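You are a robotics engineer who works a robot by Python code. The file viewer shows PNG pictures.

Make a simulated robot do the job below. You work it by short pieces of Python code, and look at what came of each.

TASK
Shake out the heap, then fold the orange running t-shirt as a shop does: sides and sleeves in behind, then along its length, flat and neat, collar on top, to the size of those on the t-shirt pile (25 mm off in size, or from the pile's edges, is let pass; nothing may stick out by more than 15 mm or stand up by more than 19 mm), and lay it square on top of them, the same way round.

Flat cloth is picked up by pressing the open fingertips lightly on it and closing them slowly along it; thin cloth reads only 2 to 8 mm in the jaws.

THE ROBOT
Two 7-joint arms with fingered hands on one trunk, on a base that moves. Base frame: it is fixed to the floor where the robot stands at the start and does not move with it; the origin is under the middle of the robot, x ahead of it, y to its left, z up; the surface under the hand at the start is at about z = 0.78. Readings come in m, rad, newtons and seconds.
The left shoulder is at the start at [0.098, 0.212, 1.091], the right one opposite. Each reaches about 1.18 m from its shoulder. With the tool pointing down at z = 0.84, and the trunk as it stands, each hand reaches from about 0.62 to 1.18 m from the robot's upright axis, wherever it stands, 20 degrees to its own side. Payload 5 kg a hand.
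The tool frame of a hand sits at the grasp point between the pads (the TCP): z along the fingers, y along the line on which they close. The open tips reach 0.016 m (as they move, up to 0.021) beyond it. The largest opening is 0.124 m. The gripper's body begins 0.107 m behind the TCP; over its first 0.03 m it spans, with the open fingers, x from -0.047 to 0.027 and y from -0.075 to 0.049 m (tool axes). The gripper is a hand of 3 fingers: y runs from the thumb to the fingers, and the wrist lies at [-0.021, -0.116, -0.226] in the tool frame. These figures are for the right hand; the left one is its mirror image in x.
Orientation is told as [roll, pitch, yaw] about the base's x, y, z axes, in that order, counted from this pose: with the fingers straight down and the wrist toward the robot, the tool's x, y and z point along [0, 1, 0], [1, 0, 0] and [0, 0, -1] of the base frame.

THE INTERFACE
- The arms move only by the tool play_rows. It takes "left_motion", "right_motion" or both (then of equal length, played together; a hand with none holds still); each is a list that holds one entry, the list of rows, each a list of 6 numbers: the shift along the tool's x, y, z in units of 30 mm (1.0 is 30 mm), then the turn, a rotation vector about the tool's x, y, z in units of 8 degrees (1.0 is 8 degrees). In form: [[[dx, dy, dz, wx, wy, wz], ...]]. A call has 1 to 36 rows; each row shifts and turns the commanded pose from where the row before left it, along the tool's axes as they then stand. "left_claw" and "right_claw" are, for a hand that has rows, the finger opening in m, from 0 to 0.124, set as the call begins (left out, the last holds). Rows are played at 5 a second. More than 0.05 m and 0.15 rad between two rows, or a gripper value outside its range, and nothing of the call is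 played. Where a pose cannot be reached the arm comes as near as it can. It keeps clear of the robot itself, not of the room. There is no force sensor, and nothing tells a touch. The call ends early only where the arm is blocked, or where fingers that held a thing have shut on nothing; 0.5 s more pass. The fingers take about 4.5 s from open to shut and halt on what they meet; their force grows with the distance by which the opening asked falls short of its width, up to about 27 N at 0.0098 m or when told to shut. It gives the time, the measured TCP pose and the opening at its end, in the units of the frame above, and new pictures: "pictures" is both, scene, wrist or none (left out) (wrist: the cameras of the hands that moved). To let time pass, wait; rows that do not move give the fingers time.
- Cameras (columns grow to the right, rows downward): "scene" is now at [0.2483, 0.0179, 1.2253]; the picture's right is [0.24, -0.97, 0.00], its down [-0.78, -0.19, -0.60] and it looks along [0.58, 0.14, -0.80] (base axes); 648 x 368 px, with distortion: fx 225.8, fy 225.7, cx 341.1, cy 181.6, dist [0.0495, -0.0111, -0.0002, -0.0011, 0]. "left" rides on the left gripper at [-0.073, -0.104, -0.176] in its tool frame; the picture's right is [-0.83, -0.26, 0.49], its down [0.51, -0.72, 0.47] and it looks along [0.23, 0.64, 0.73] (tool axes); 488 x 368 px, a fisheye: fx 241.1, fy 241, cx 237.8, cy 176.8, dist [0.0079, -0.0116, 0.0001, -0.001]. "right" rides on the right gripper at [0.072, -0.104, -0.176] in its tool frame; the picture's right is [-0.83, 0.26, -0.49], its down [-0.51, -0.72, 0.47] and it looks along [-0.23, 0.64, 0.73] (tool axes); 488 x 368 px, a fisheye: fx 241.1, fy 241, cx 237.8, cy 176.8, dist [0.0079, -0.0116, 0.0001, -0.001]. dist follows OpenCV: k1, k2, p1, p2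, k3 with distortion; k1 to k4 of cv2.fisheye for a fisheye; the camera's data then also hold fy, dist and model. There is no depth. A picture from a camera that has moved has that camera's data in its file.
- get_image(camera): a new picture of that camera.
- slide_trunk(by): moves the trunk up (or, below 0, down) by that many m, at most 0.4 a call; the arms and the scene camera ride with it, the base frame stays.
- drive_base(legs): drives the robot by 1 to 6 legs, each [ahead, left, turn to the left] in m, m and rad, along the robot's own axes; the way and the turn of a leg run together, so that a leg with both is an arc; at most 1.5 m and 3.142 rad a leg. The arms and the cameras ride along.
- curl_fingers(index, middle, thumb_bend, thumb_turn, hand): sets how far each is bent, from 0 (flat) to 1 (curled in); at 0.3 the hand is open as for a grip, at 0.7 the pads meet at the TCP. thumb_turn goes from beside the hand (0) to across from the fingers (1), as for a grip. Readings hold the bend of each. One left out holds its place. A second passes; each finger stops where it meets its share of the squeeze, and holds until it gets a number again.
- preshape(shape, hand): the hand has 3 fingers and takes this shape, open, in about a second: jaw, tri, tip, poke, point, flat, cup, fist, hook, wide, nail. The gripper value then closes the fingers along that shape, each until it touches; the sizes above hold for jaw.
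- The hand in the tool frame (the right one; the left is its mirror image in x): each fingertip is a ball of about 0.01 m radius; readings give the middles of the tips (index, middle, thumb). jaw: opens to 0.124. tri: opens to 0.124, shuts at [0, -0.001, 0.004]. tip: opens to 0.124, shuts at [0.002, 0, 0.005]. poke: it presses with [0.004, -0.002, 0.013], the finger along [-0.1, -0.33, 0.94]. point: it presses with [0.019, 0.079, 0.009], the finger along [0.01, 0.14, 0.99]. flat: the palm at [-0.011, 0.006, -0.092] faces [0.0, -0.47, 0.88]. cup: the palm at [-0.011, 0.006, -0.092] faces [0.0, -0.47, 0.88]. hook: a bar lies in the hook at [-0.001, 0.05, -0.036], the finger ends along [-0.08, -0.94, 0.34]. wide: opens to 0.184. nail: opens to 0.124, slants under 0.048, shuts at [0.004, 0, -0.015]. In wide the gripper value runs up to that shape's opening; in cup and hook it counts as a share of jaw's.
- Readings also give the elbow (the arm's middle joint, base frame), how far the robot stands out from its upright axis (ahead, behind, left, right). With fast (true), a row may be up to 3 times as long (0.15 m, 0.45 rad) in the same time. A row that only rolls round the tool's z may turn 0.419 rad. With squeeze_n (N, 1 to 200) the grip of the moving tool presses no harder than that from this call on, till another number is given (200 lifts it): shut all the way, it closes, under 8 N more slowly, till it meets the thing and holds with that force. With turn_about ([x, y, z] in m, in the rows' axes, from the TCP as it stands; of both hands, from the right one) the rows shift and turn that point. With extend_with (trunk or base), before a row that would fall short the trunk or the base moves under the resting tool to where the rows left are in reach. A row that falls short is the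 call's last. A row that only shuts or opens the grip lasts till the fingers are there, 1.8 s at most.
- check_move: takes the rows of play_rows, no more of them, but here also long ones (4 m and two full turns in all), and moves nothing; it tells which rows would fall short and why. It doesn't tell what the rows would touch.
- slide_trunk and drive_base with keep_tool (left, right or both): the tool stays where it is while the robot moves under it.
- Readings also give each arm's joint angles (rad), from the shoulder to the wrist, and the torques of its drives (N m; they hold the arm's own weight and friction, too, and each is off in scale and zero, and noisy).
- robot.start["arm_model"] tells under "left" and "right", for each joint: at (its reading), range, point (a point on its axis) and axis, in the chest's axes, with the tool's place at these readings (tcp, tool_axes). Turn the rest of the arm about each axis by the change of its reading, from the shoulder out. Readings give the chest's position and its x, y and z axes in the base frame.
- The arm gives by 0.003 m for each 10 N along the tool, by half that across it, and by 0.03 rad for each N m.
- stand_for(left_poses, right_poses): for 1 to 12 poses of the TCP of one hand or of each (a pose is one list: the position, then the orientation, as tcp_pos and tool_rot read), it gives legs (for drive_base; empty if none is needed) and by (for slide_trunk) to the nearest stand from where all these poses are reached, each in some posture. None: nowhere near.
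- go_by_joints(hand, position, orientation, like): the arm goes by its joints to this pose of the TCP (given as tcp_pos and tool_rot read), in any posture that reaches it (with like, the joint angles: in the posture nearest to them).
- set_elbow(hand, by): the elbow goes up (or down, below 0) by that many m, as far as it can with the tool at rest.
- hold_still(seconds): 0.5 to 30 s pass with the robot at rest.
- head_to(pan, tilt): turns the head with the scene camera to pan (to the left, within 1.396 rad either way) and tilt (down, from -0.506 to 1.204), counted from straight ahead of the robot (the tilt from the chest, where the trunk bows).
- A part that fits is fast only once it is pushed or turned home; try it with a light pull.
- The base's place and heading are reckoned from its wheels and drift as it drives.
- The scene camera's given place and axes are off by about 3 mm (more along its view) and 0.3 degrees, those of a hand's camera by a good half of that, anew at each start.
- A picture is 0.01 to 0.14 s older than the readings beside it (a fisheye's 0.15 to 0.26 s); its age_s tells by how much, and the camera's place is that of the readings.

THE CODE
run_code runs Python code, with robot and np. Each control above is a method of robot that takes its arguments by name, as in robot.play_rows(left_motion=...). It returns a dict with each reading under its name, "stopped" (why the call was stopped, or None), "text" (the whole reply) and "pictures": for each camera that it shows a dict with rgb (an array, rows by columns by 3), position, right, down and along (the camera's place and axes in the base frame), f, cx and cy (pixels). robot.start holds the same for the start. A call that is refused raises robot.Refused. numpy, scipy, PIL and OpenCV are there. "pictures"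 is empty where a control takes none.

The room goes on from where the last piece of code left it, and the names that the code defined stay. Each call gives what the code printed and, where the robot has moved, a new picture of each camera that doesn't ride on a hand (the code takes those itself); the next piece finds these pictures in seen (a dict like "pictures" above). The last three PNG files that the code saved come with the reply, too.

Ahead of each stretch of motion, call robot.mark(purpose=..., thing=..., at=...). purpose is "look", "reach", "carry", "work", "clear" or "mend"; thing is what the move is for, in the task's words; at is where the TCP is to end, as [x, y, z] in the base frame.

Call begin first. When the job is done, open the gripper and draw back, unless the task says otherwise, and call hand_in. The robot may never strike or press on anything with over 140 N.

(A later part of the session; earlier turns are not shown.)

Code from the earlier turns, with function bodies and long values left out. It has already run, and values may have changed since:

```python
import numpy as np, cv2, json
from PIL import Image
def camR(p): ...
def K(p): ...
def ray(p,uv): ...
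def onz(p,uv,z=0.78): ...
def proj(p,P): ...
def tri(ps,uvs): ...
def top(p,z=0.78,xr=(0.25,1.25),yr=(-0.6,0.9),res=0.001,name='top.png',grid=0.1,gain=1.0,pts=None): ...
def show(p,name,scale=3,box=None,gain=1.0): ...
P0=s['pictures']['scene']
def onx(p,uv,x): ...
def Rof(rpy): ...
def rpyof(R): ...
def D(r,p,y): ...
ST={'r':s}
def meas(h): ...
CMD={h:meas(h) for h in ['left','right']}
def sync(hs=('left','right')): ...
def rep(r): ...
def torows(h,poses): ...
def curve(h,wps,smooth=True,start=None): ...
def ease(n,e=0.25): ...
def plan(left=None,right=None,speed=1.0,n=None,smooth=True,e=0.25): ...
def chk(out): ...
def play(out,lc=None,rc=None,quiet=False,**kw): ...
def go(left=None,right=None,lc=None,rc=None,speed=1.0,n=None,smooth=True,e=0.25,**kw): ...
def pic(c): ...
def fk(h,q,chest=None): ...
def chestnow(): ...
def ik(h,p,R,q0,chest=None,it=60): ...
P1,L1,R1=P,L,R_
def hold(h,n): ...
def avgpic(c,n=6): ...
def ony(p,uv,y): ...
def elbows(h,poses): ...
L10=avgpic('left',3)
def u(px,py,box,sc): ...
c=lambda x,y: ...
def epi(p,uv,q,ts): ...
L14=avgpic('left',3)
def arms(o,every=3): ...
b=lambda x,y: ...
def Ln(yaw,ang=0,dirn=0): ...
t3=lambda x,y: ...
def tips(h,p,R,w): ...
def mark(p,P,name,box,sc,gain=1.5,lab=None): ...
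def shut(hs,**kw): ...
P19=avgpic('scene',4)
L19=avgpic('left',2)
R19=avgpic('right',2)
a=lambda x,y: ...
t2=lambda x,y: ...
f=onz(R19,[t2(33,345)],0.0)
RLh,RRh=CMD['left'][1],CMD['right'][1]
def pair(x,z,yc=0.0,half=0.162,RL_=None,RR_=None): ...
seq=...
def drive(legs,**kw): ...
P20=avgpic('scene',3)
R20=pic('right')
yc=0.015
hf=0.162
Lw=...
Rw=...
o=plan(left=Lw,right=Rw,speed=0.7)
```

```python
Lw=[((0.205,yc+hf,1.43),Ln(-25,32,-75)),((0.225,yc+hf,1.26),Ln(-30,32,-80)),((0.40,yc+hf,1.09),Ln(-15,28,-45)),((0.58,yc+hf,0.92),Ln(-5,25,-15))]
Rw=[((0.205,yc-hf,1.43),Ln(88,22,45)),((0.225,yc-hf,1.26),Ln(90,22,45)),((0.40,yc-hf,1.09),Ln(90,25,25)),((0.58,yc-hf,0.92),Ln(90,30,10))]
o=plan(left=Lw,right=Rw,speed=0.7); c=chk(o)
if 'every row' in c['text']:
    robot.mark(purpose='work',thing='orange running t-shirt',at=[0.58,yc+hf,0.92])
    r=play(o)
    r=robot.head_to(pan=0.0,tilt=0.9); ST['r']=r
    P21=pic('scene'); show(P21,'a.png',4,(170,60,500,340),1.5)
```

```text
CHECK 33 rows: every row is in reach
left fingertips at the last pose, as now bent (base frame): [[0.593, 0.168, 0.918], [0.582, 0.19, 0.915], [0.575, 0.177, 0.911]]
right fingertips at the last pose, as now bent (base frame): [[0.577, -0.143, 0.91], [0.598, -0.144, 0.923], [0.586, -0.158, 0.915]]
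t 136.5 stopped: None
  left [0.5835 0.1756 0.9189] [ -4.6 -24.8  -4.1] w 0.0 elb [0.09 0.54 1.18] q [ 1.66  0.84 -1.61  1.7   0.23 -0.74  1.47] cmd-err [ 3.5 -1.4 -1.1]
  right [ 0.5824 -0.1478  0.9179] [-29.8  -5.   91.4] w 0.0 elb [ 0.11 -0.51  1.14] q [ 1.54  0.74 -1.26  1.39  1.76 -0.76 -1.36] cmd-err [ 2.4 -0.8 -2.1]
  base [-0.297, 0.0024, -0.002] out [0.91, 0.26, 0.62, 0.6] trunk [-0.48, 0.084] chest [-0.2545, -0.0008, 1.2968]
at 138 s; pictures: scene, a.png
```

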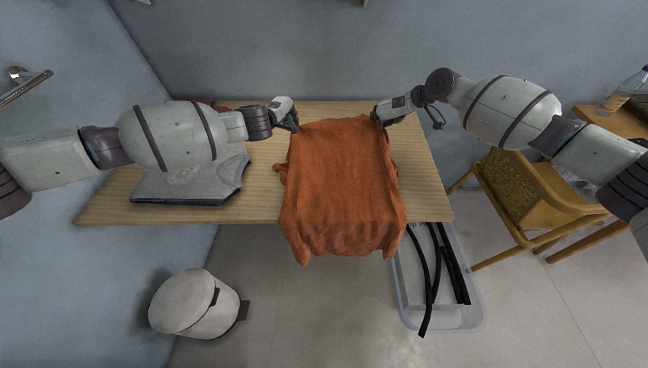

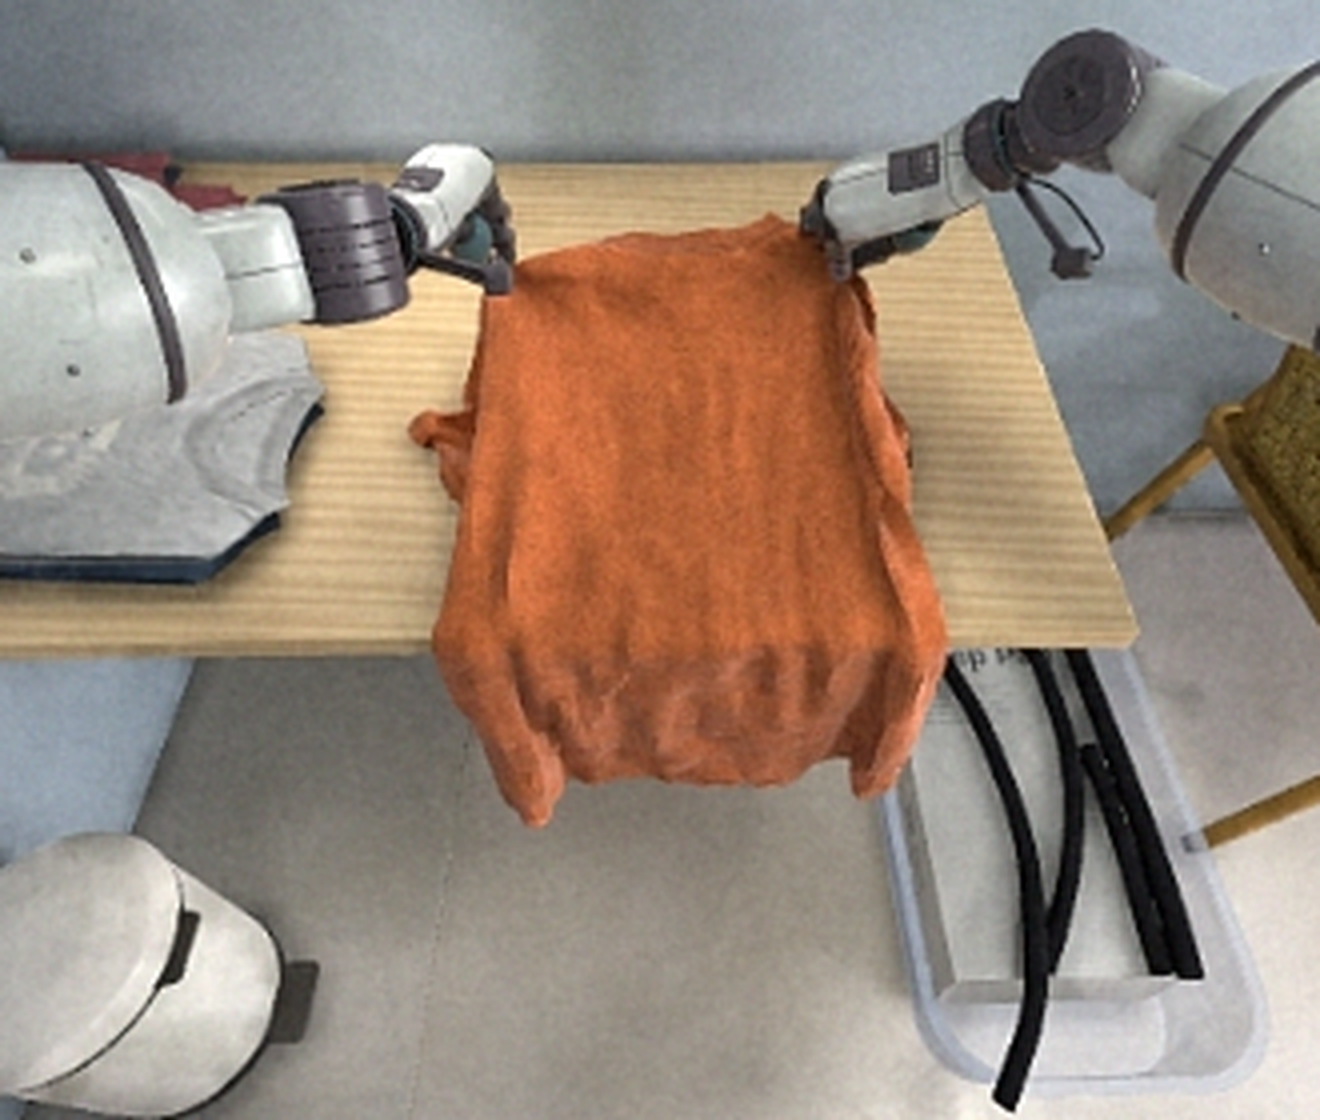

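```python
robot.mark(purpose='work',thing='orange running t-shirt',at=[0.86,yc+hf,0.81])
r=drive([[0.22,0,0]])
pl,pr=CMD['left'][0],CMD['right'][0]
o=plan(left=[((0.84,yc+hf,0.86),Ln(-5,28,-10)),((0.868,yc+hf,0.812),Ln(-5,30,-10))],right=[((0.84,yc-hf,0.86),Ln(90,33,5)),((0.868,yc-hf,0.815),Ln(90,35,5))],speed=0.5); c=chk(o); arms(o,100)
if 'every row' in c['text']:
    r=play(o)
    P22=avgpic('scene',3); top(P22,xr=(0.15,1.0),yr=(-0.45,0.45),res=0.0008,gain=1.4,name='a.png')
    show(pic('left'),'b.png',2,None,1.3); show(pic('right'),'c.png',2,None,1.3)
```

```text
t 140.0 stopped: None
  left [0.8005 0.1736 0.9188] [ -4.6 -24.6  -4.2] w 0.0 elb [0.31 0.54 1.18] q [ 1.66  0.84 -1.62  1.7   0.23 -0.74  1.46] cmd-err [0. 0. 0.]
  right [ 0.7991 -0.1495  0.9188] [-29.6  -5.   91.2] w 0.0 elb [ 0.33 -0.51  1.14] q [ 1.54  0.74 -1.26  1.39  1.76 -0.77 -1.36] cmd-err [0. 0. 0.]
  base [-0.0754, -0.0021, -0.002] out [0.91, 0.26, 0.62, 0.6] trunk [-0.479, 0.084] chest [-0.0381, -0.0012, 1.2968]
CHECK 8 rows: every row is in reach
left fingertips at the last pose, as now bent (base frame): [[0.878, 0.167, 0.81], [0.868, 0.191, 0.808], [0.862, 0.177, 0.804]]
right fingertips at the last pose, as now bent (base frame): [[0.863, -0.142, 0.806], [0.883, -0.143, 0.821], [0.872, -0.157, 0.812]]
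 0 | l tcp[0.81 0.17 0.91] wr[0.61 0.23 1.06] el[0.31 0.54 1.18] e0.000 | r tcp[ 0.8  -0.15  0.91] wr[ 0.71 -0.28  1.11] el[ 0.33 -0.5   1.14] e0.000 gap 0.32
 7 | l tcp[0.87 0.18 0.81] wr[0.66 0.23 0.95] el[0.33 0.48 1.11] e0.000 | r tcp[ 0.87 -0.15  0.82] wr[ 0.76 -0.27  1.01] el[ 0.35 -0.44  1.09] e0.000 gap 0.32
t 142.1 stopped: None
  left [0.868  0.1772 0.8115] [ -2.8 -29.8  -4.3] w 0.0 elb [0.33 0.48 1.1 ] q [ 1.47  0.67 -1.52  1.37 -0.1  -0.59  1.61] cmd-err [ 0.   0.2 -0.5]
  right [ 0.868  -0.1464  0.8151] [-34.9  -3.1  90.8] w 0.0 elb [ 0.35 -0.44  1.09] q [ 1.44  0.55 -1.21  1.06  1.79 -0.69 -1.67] cmd-err [0.  0.6 0.1]
  base [-0.0753, -0.0021, -0.002] out [0.98, 0.26, 0.56, 0.53] trunk [-0.479, 0.084] chest [-0.0377, -0.0012, 1.2969]
at 143 s; pictures: scene, a.png, b.png, c.png
```

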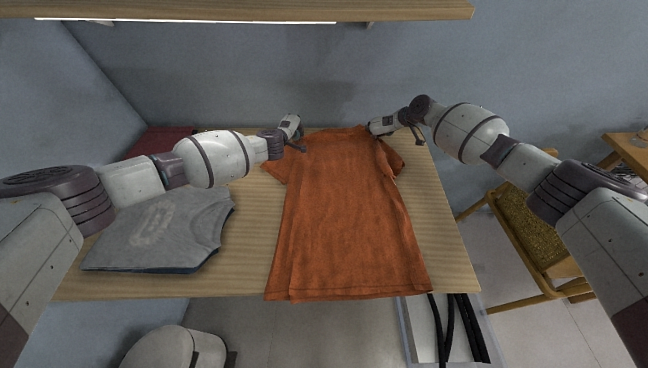

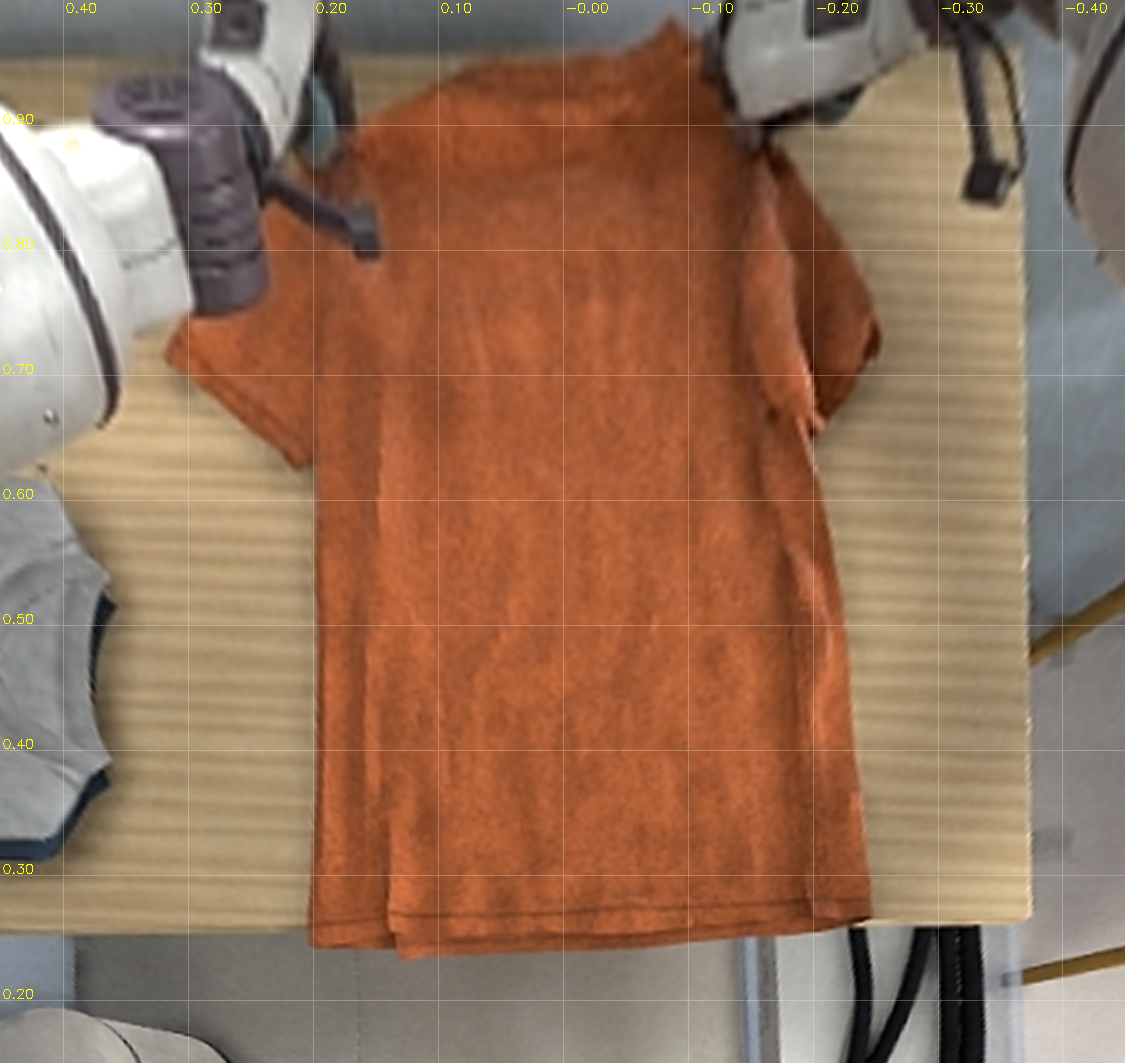

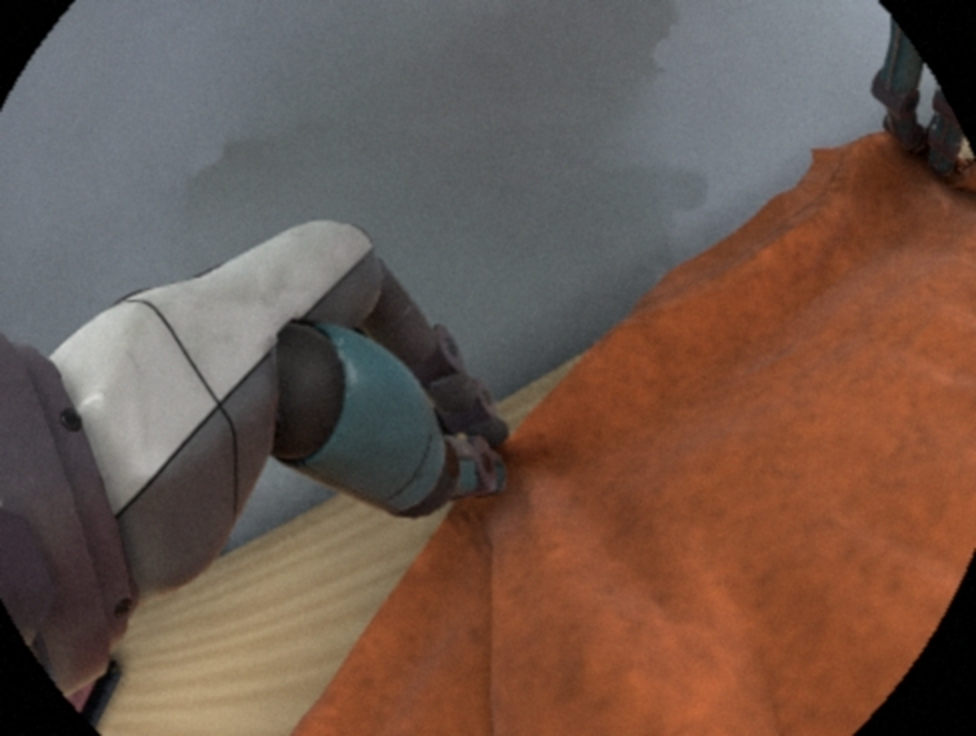

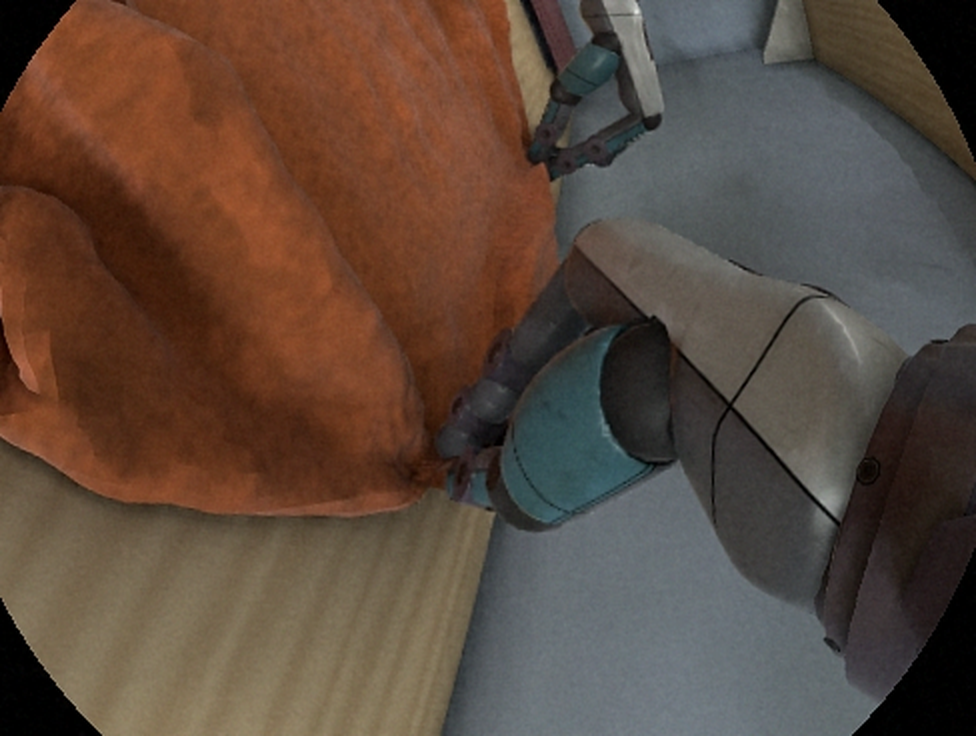

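```python
robot.mark(purpose='clear',thing='orange running t-shirt',at=[0.85,0.19,0.88])
r=play(hold(['left','right'],1),lc=0.035,rc=0.035,quiet=True)
o=plan(left=[((0.865,0.185,0.87),Ln(-5,30,-10)),((0.65,0.26,0.95),Ln(-35,20,-30)),((0.42,0.27,0.97),Ln(-60,15,-60))],
       right=[((0.865,-0.15,0.875),Ln(90,35,5)),((0.80,-0.25,0.92),Ln(70,25,10)),((0.71,-0.31,0.92),Ln(50,15,10))],speed=0.9)
c=chk(o); arms(o,5)
if 'every row' in c['text']:
    robot.mark(purpose='reach',thing='orange running t-shirt',at=[0.71,-0.31,0.92])
    r=play(o,lc=0.05,rc=0.05)
    P23=avgpic('scene',6); top(P23,z=0.785,xr=(0.18,1.0),yr=(-0.42,0.42),res=0.0007,gain=1.5,name='a.png')
    L23=avgpic('left',2);R23=avgpic('right',2)
    show(L23,'b.png',2.5,None,1.3); show(R23,'c.png',2.5,None,1.3)
```

```text
CHECK 17 rows: every row is in reach
left fingertips at the last pose, as now bent (base frame): [[0.427, 0.242, 0.971], [0.447, 0.254, 0.971], [0.407, 0.292, 0.959]]
right fingertips at the last pose, as now bent (base frame): [[0.722, -0.282, 0.919], [0.74, -0.299, 0.923], [0.693, -0.332, 0.911]]
 0 | l tcp[0.87 0.18 0.83] wr[0.66 0.23 0.96] el[0.33 0.49 1.11] e0.000 | r tcp[ 0.87 -0.15  0.82] wr[ 0.76 -0.27  1.02] el[ 0.35 -0.44  1.09] e0.000 gap 0.33
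 5 | l tcp[0.79 0.22 0.92] wr[0.6  0.31 1.08] el[0.28 0.58 1.22] e0.000 | r tcp[ 0.85 -0.17  0.9 ] wr[ 0.74 -0.3   1.09] el[ 0.34 -0.49  1.13] e0.000 gap 0.40
10 | l tcp[0.59 0.26 0.96] wr[0.47 0.4  1.14] el[0.17 0.65 1.35] e0.000 | r tcp[ 0.78 -0.26  0.92] wr[ 0.67 -0.39  1.11] el[ 0.27 -0.57  1.15] e0.000 gap 0.56
15 | l tcp[0.43 0.27 0.97] wr[0.36 0.43 1.16] el[0.03 0.69 1.28] e0.000 | r tcp[ 0.72 -0.31  0.92] wr[ 0.6  -0.42  1.12] el[ 0.21 -0.62  1.18] e0.000 gap 0.65
16 | l tcp[0.42 0.27 0.97] wr[0.35 0.43 1.16] el[0.02 0.69 1.28] e0.000 | r tcp[ 0.71 -0.31  0.92] wr[ 0.6  -0.42  1.12] el[ 0.21 -0.62  1.19] e0.000 gap 0.65
t 148.6 stopped: None
  left [0.4202 0.269  0.9696] [  0.1 -15.4 -60. ] w 0.0494 elb [0.02 0.69 1.28] q [ 2.3   1.57 -2.24  2.28  1.88 -0.48 -0.68] cmd-err [ 0.2 -1.  -0.4]
  right [ 0.7104 -0.3098  0.9201] [ -9.7 -11.4  50.9] w 0.0501 elb [ 0.21 -0.62  1.19] q [ 1.51  1.09 -1.32  1.66  1.56 -0.59 -0.5 ] cmd-err [0.4 0.2 0.1]
  base [-0.0753, -0.0021, -0.002] out [0.85, 0.26, 0.77, 0.71] trunk [-0.479, 0.084] chest [-0.0375, -0.0009, 1.2963]
at 149 s; pictures: scene, a.png, b.png, c.png
```

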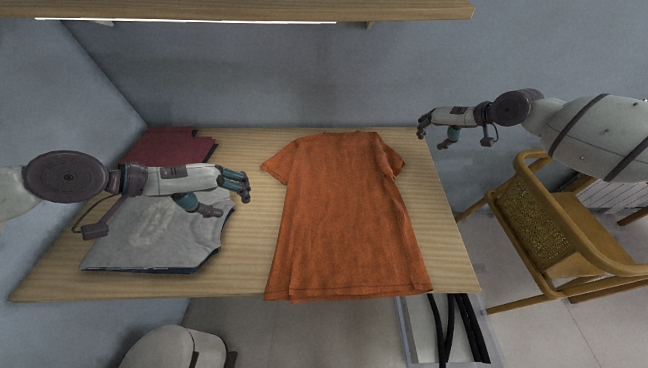

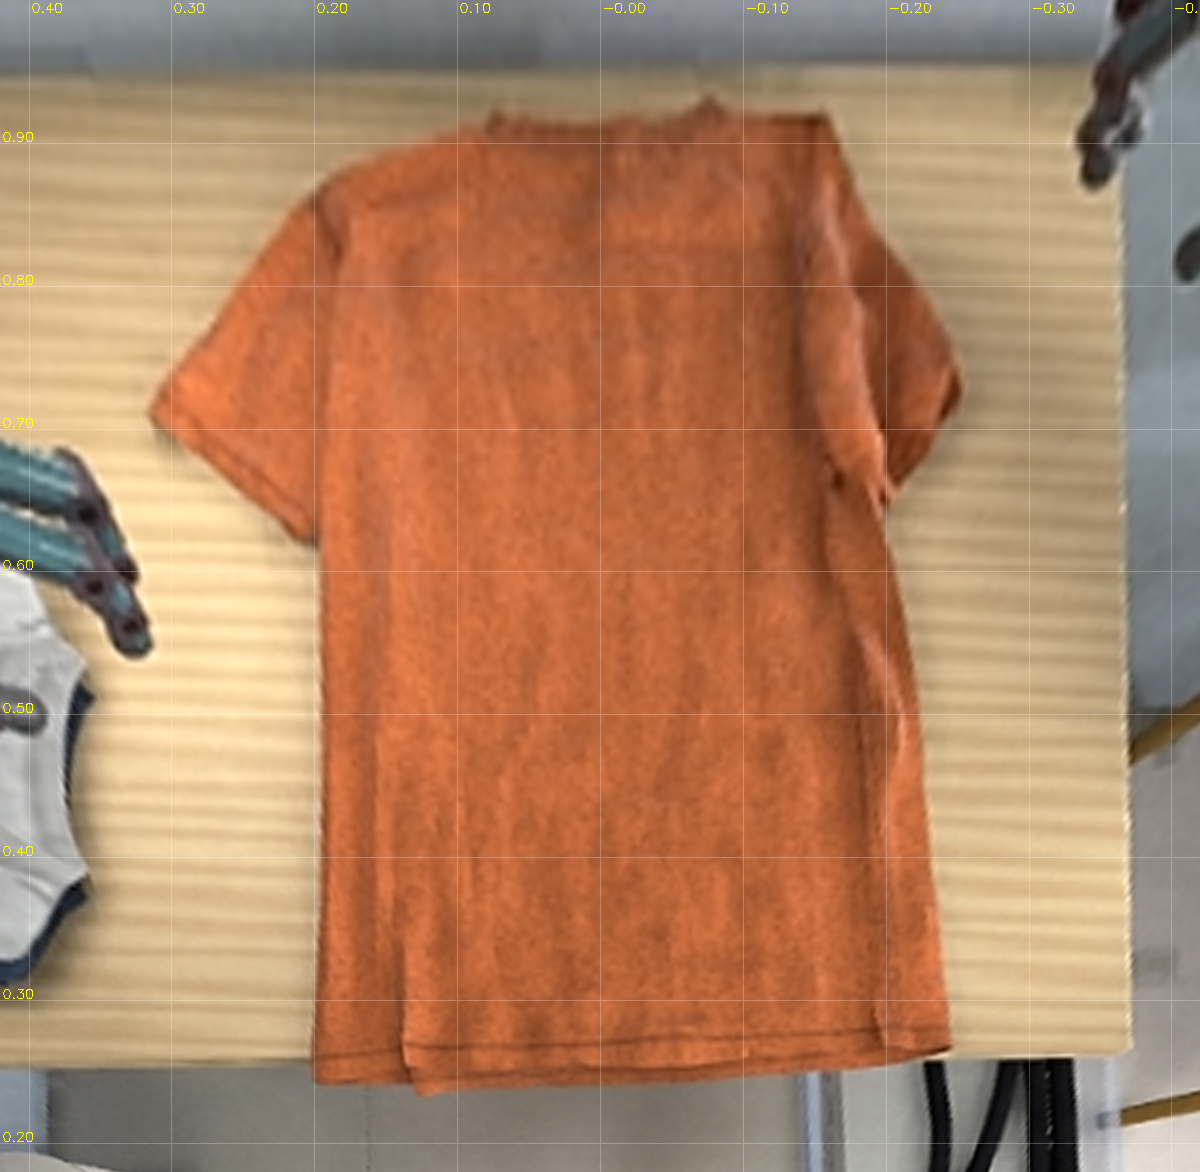

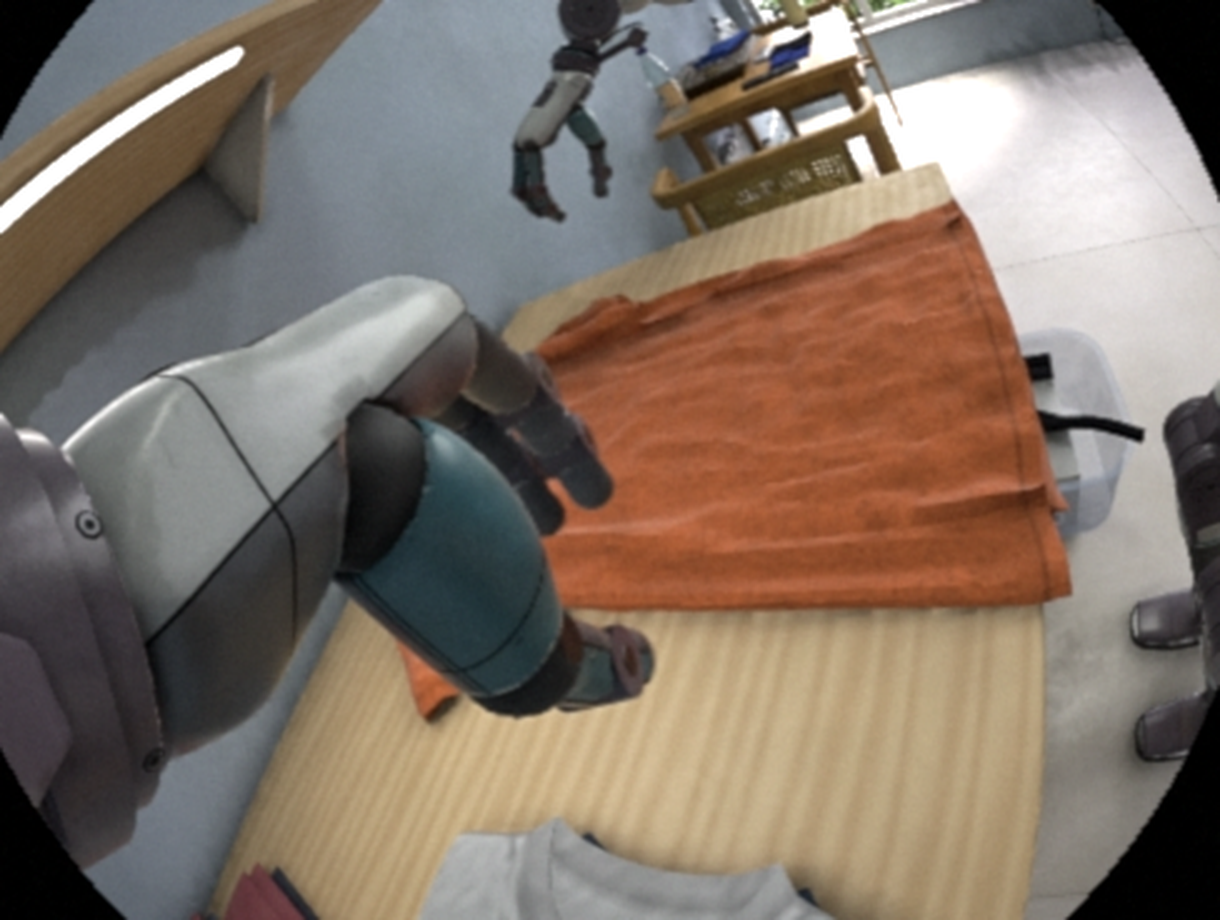

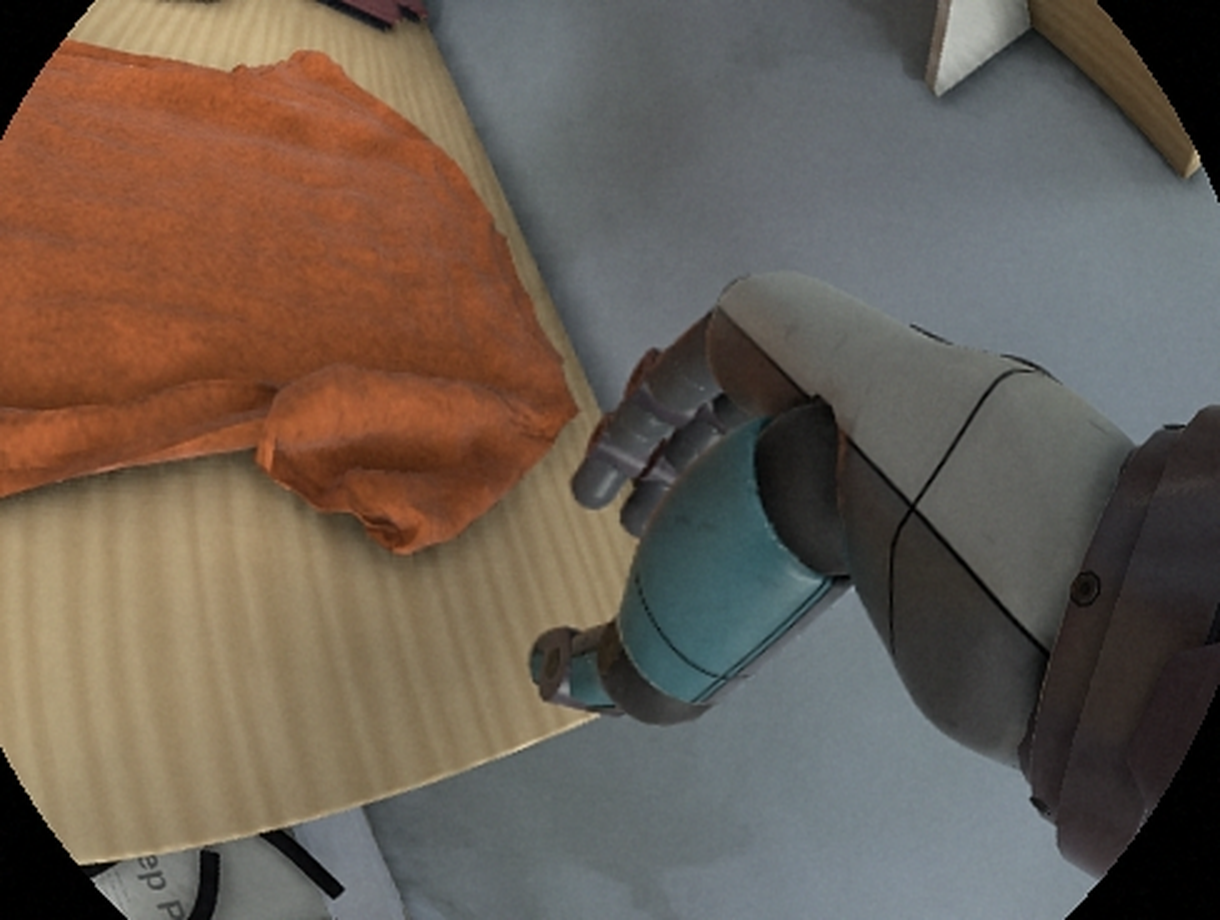

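```python
def tv(p,z,xr,yr,res,gain=1.3,grid=0.05):
    top(p,z=z,xr=xr,yr=yr,res=res,gain=gain,name='t.png',grid=grid); return np.array(Image.open('t.png'))
xr,yr=(0.27,0.65),(0.32,0.78)
ims=[tv(p,0.80,xr,yr,0.0007) for p in (P0,P23,L14,L1)]
Image.fromarray(np.vstack([np.hstack(ims[:2]),np.hstack(ims[2:])])).save('a.png')
show(R23,'c.png',7,(60,120,250,240),1.4)
ims=[tv(p,0.79,(0.58,0.95),(-0.32,-0.08),0.0004,1.5) for p in (P23,R23)]
Image.fromarray(np.hstack(ims)).save('b.png')
```

```text
at 149 s; pictures: c.png, t.png, b.png
```

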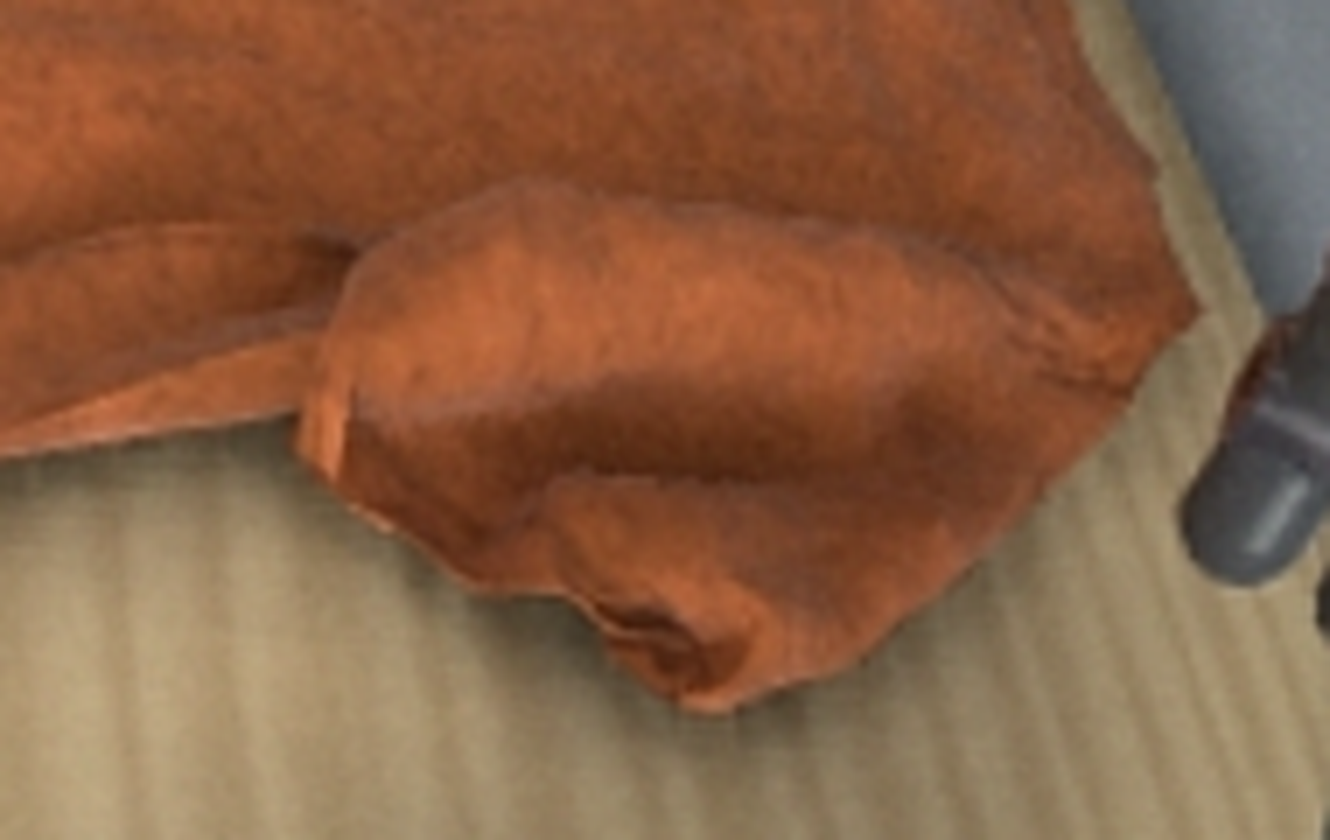

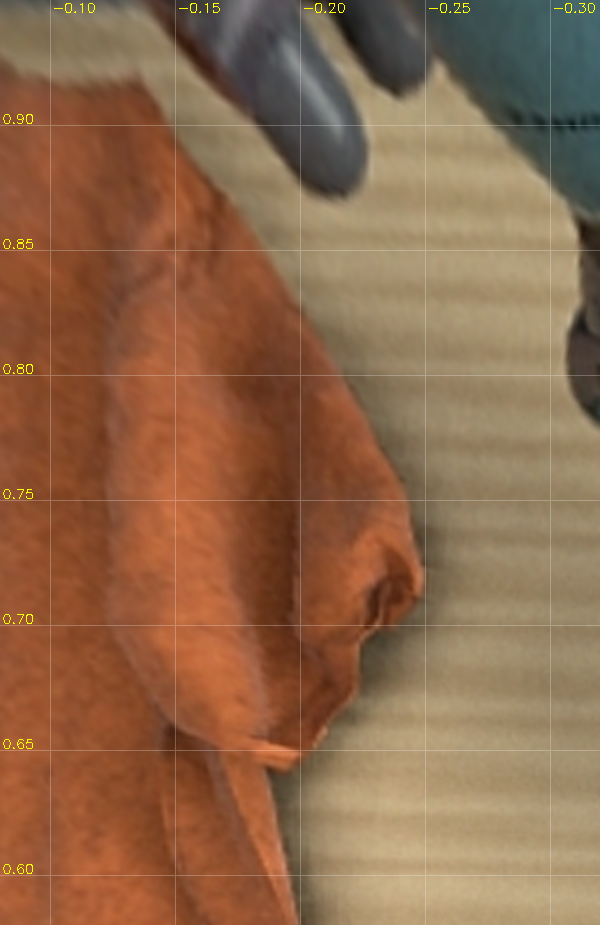

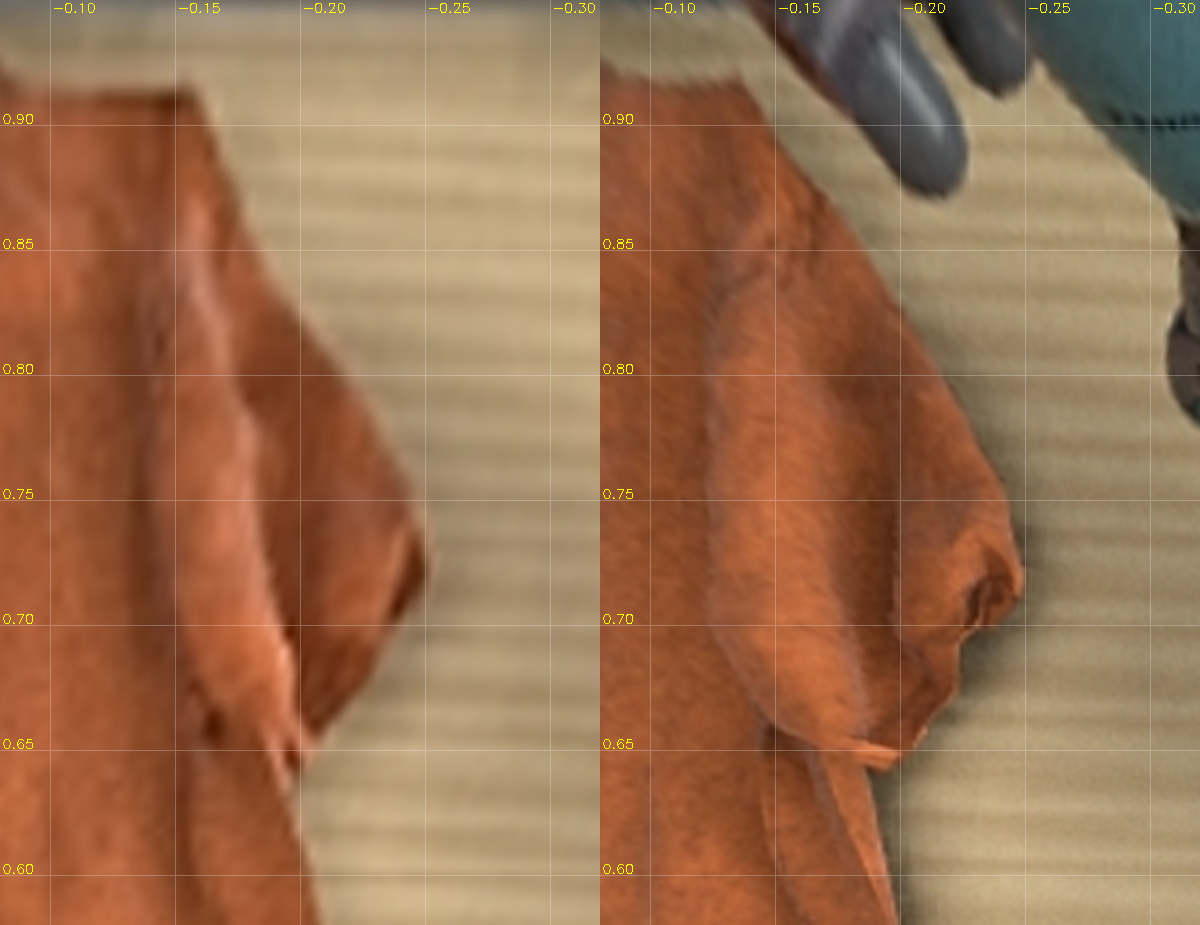

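View /workdir/runs/start0/a.png

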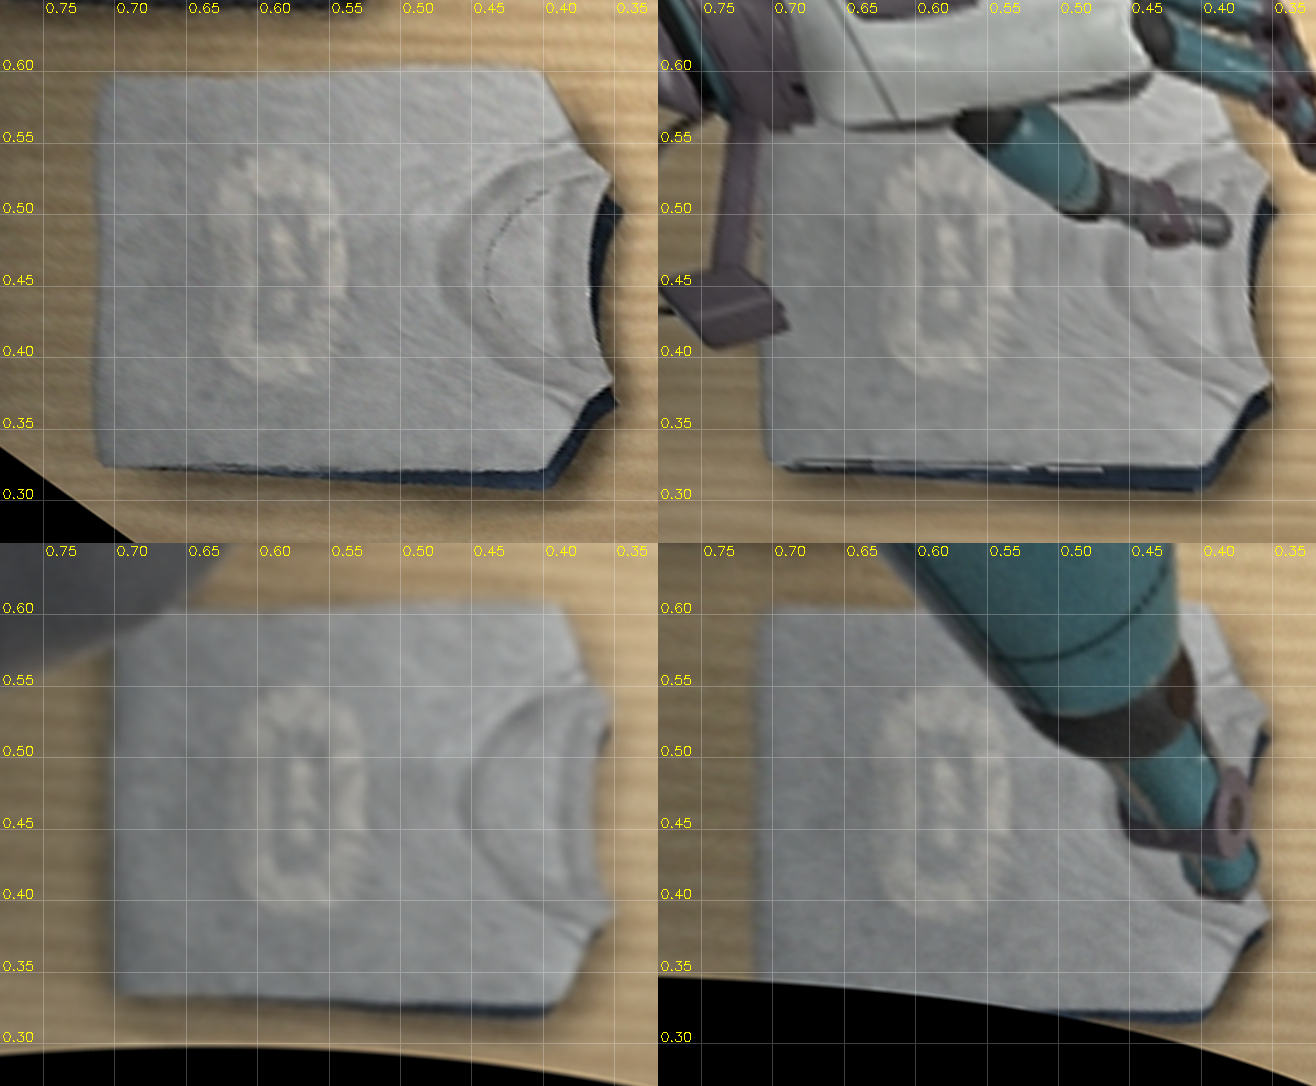

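```python
def tv(p,z,xr,yr,res,gain=1.3,grid=0.05,pts=None):
    top(p,z=z,xr=xr,yr=yr,res=res,gain=gain,name='/tmp/t.bmp',grid=grid,pts=pts); return np.array(Image.open('/tmp/t.bmp'))
RS=Ln(58); g=np.array([0.708,-0.226,0.797])
o=plan(right=[((0.705,-0.24,0.85),RS),(g,RS)],speed=0.45); chk(o)
robot.mark(purpose='reach',thing='right sleeve of the orange t-shirt',at=list(map(float,g)))
r=play(o,rc=0.045); print(r['right_joint torques'],r['right_fingertips'])
R24=pic('right'); show(R24,'c.png',5,(110,110,350,330),1.4)
```

```text
CHECK 10 rows: every row is in reach
right fingertips at the last pose, as now bent (base frame): [[0.718, -0.191, 0.792], [0.74, -0.204, 0.792], [0.689, -0.256, 0.794]]
t 150.9 stopped: None
  left [0.4203 0.269  0.9699] [  0.1 -15.4 -60. ] w 0.0494 elb [0.02 0.69 1.28] q [ 2.29  1.57 -2.24  2.28  1.88 -0.48 -0.68] cmd-err [ 0.3 -1.  -0.1]
  right [ 0.7086 -0.2253  0.7986] [ 0.3 -0.4 57.8] w 0.0462 elb [ 0.29 -0.55  1.13] q [ 1.48  0.84 -1.4   1.42  1.65 -0.77 -0.61] cmd-err [0.6 0.7 1.6]
  base [-0.0753, -0.0021, -0.002] out [0.85, 0.26, 0.77, 0.63] trunk [-0.479, 0.084] chest [-0.0379, -0.0012, 1.2969]
[37.02, 9.69, 15.93, 3.99, 0.57, 0.68, -0.06] [[0.0091, 0.032, 0.004], [-0.0166, 0.0321, 0.0053], [-0.0001, -0.0334, 0.003]]
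at 151 s; pictures: scene, c.png
```

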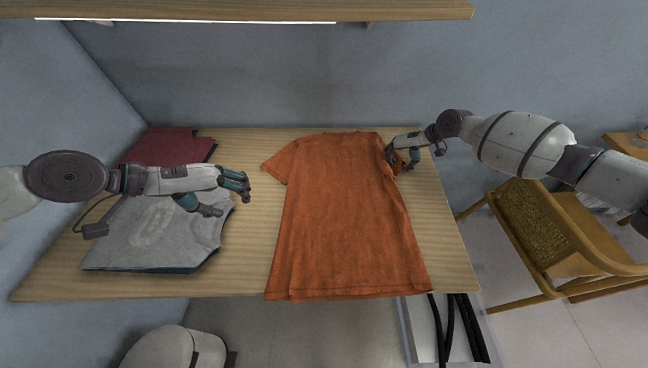

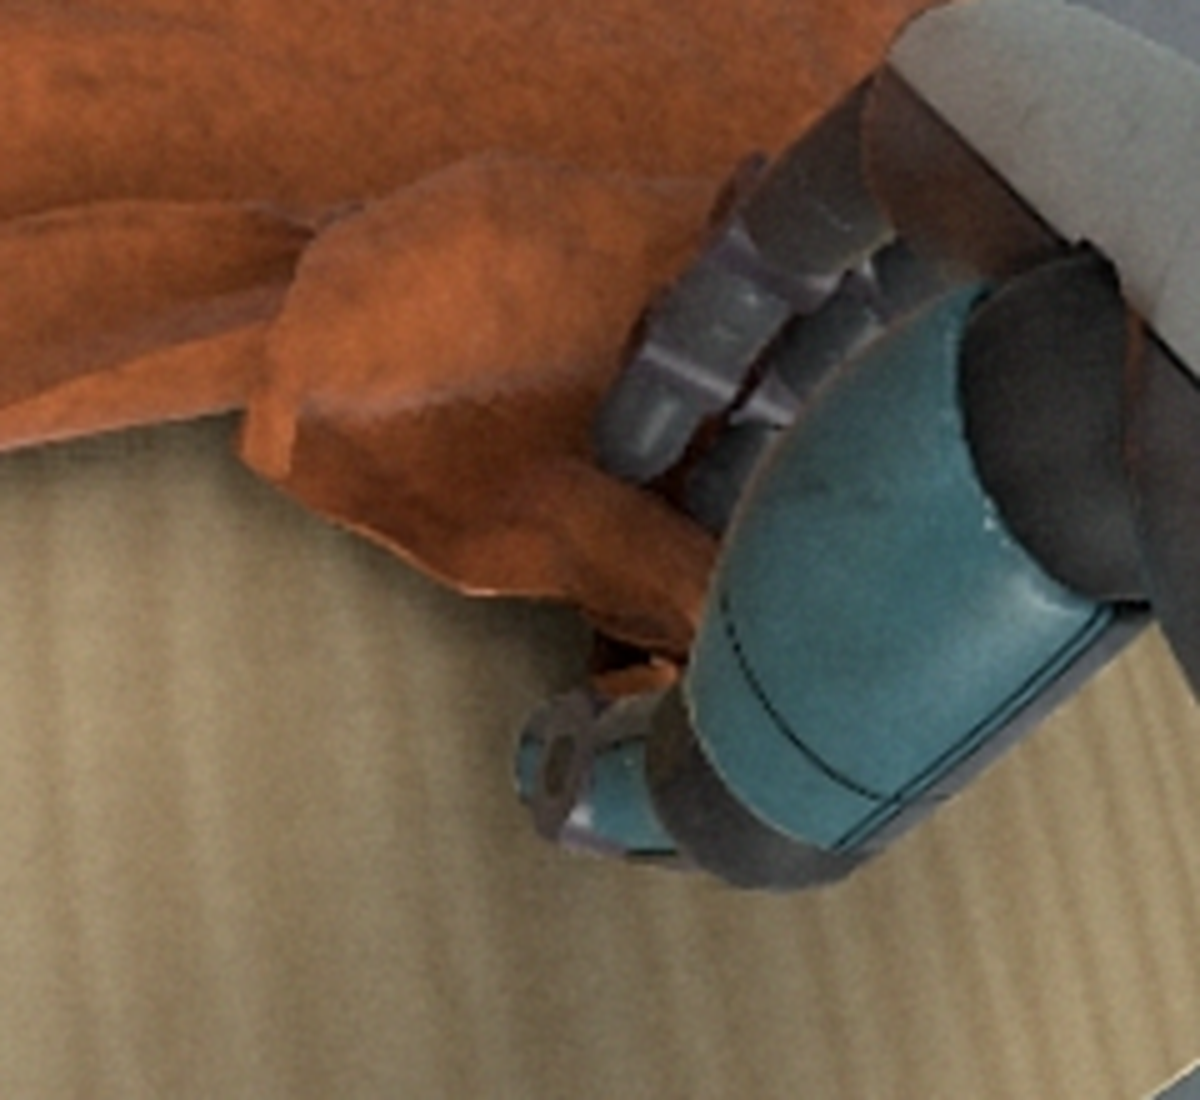

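```python
robot.mark(purpose='work',thing='right sleeve of the orange t-shirt',at=[0.74,-0.31,0.815])
r=shut(['right'])
r=go(right=[((0.715,-0.25,0.818),Ln(58)),((0.735,-0.308,0.815),Ln(58))],speed=0.4)
P25=avgpic('scene',4); R25=pic('right')
top(P25,z=0.785,xr=(0.18,1.0),yr=(-0.42,0.42),res=0.0007,gain=1.5,name='a.png'); show(R25,'c.png',2.5,None,1.3)
```

```text
t 154.4 {'right': 0.0} {'right': [[0.0035, 0.0085, 0.0042], [-0.0174, 0.0057, 0.005], [-0.0024, -0.0103, 0.0033]]}
t 156.2 stopped: None
  left [0.4202 0.269  0.9696] [  0.1 -15.4 -60. ] w 0.0494 elb [0.02 0.69 1.28] q [ 2.29  1.57 -2.24  2.28  1.88 -0.48 -0.68] cmd-err [ 0.2 -1.  -0.4]
  right [ 0.7352 -0.3081  0.815 ] [ 0.  -0.1 57.9] w 0.0 elb [ 0.28 -0.55  1.14] q [ 1.48  0.86 -1.33  1.28  1.78 -0.86 -0.83] cmd-err [ 0.2 -0.1  0. ]
  base [-0.0753, -0.0021, -0.002] out [0.87, 0.26, 0.77, 0.64] trunk [-0.479, 0.084] chest [-0.0376, -0.0014, 1.297]
at 156 s; pictures: scene, a.png, c.png
```

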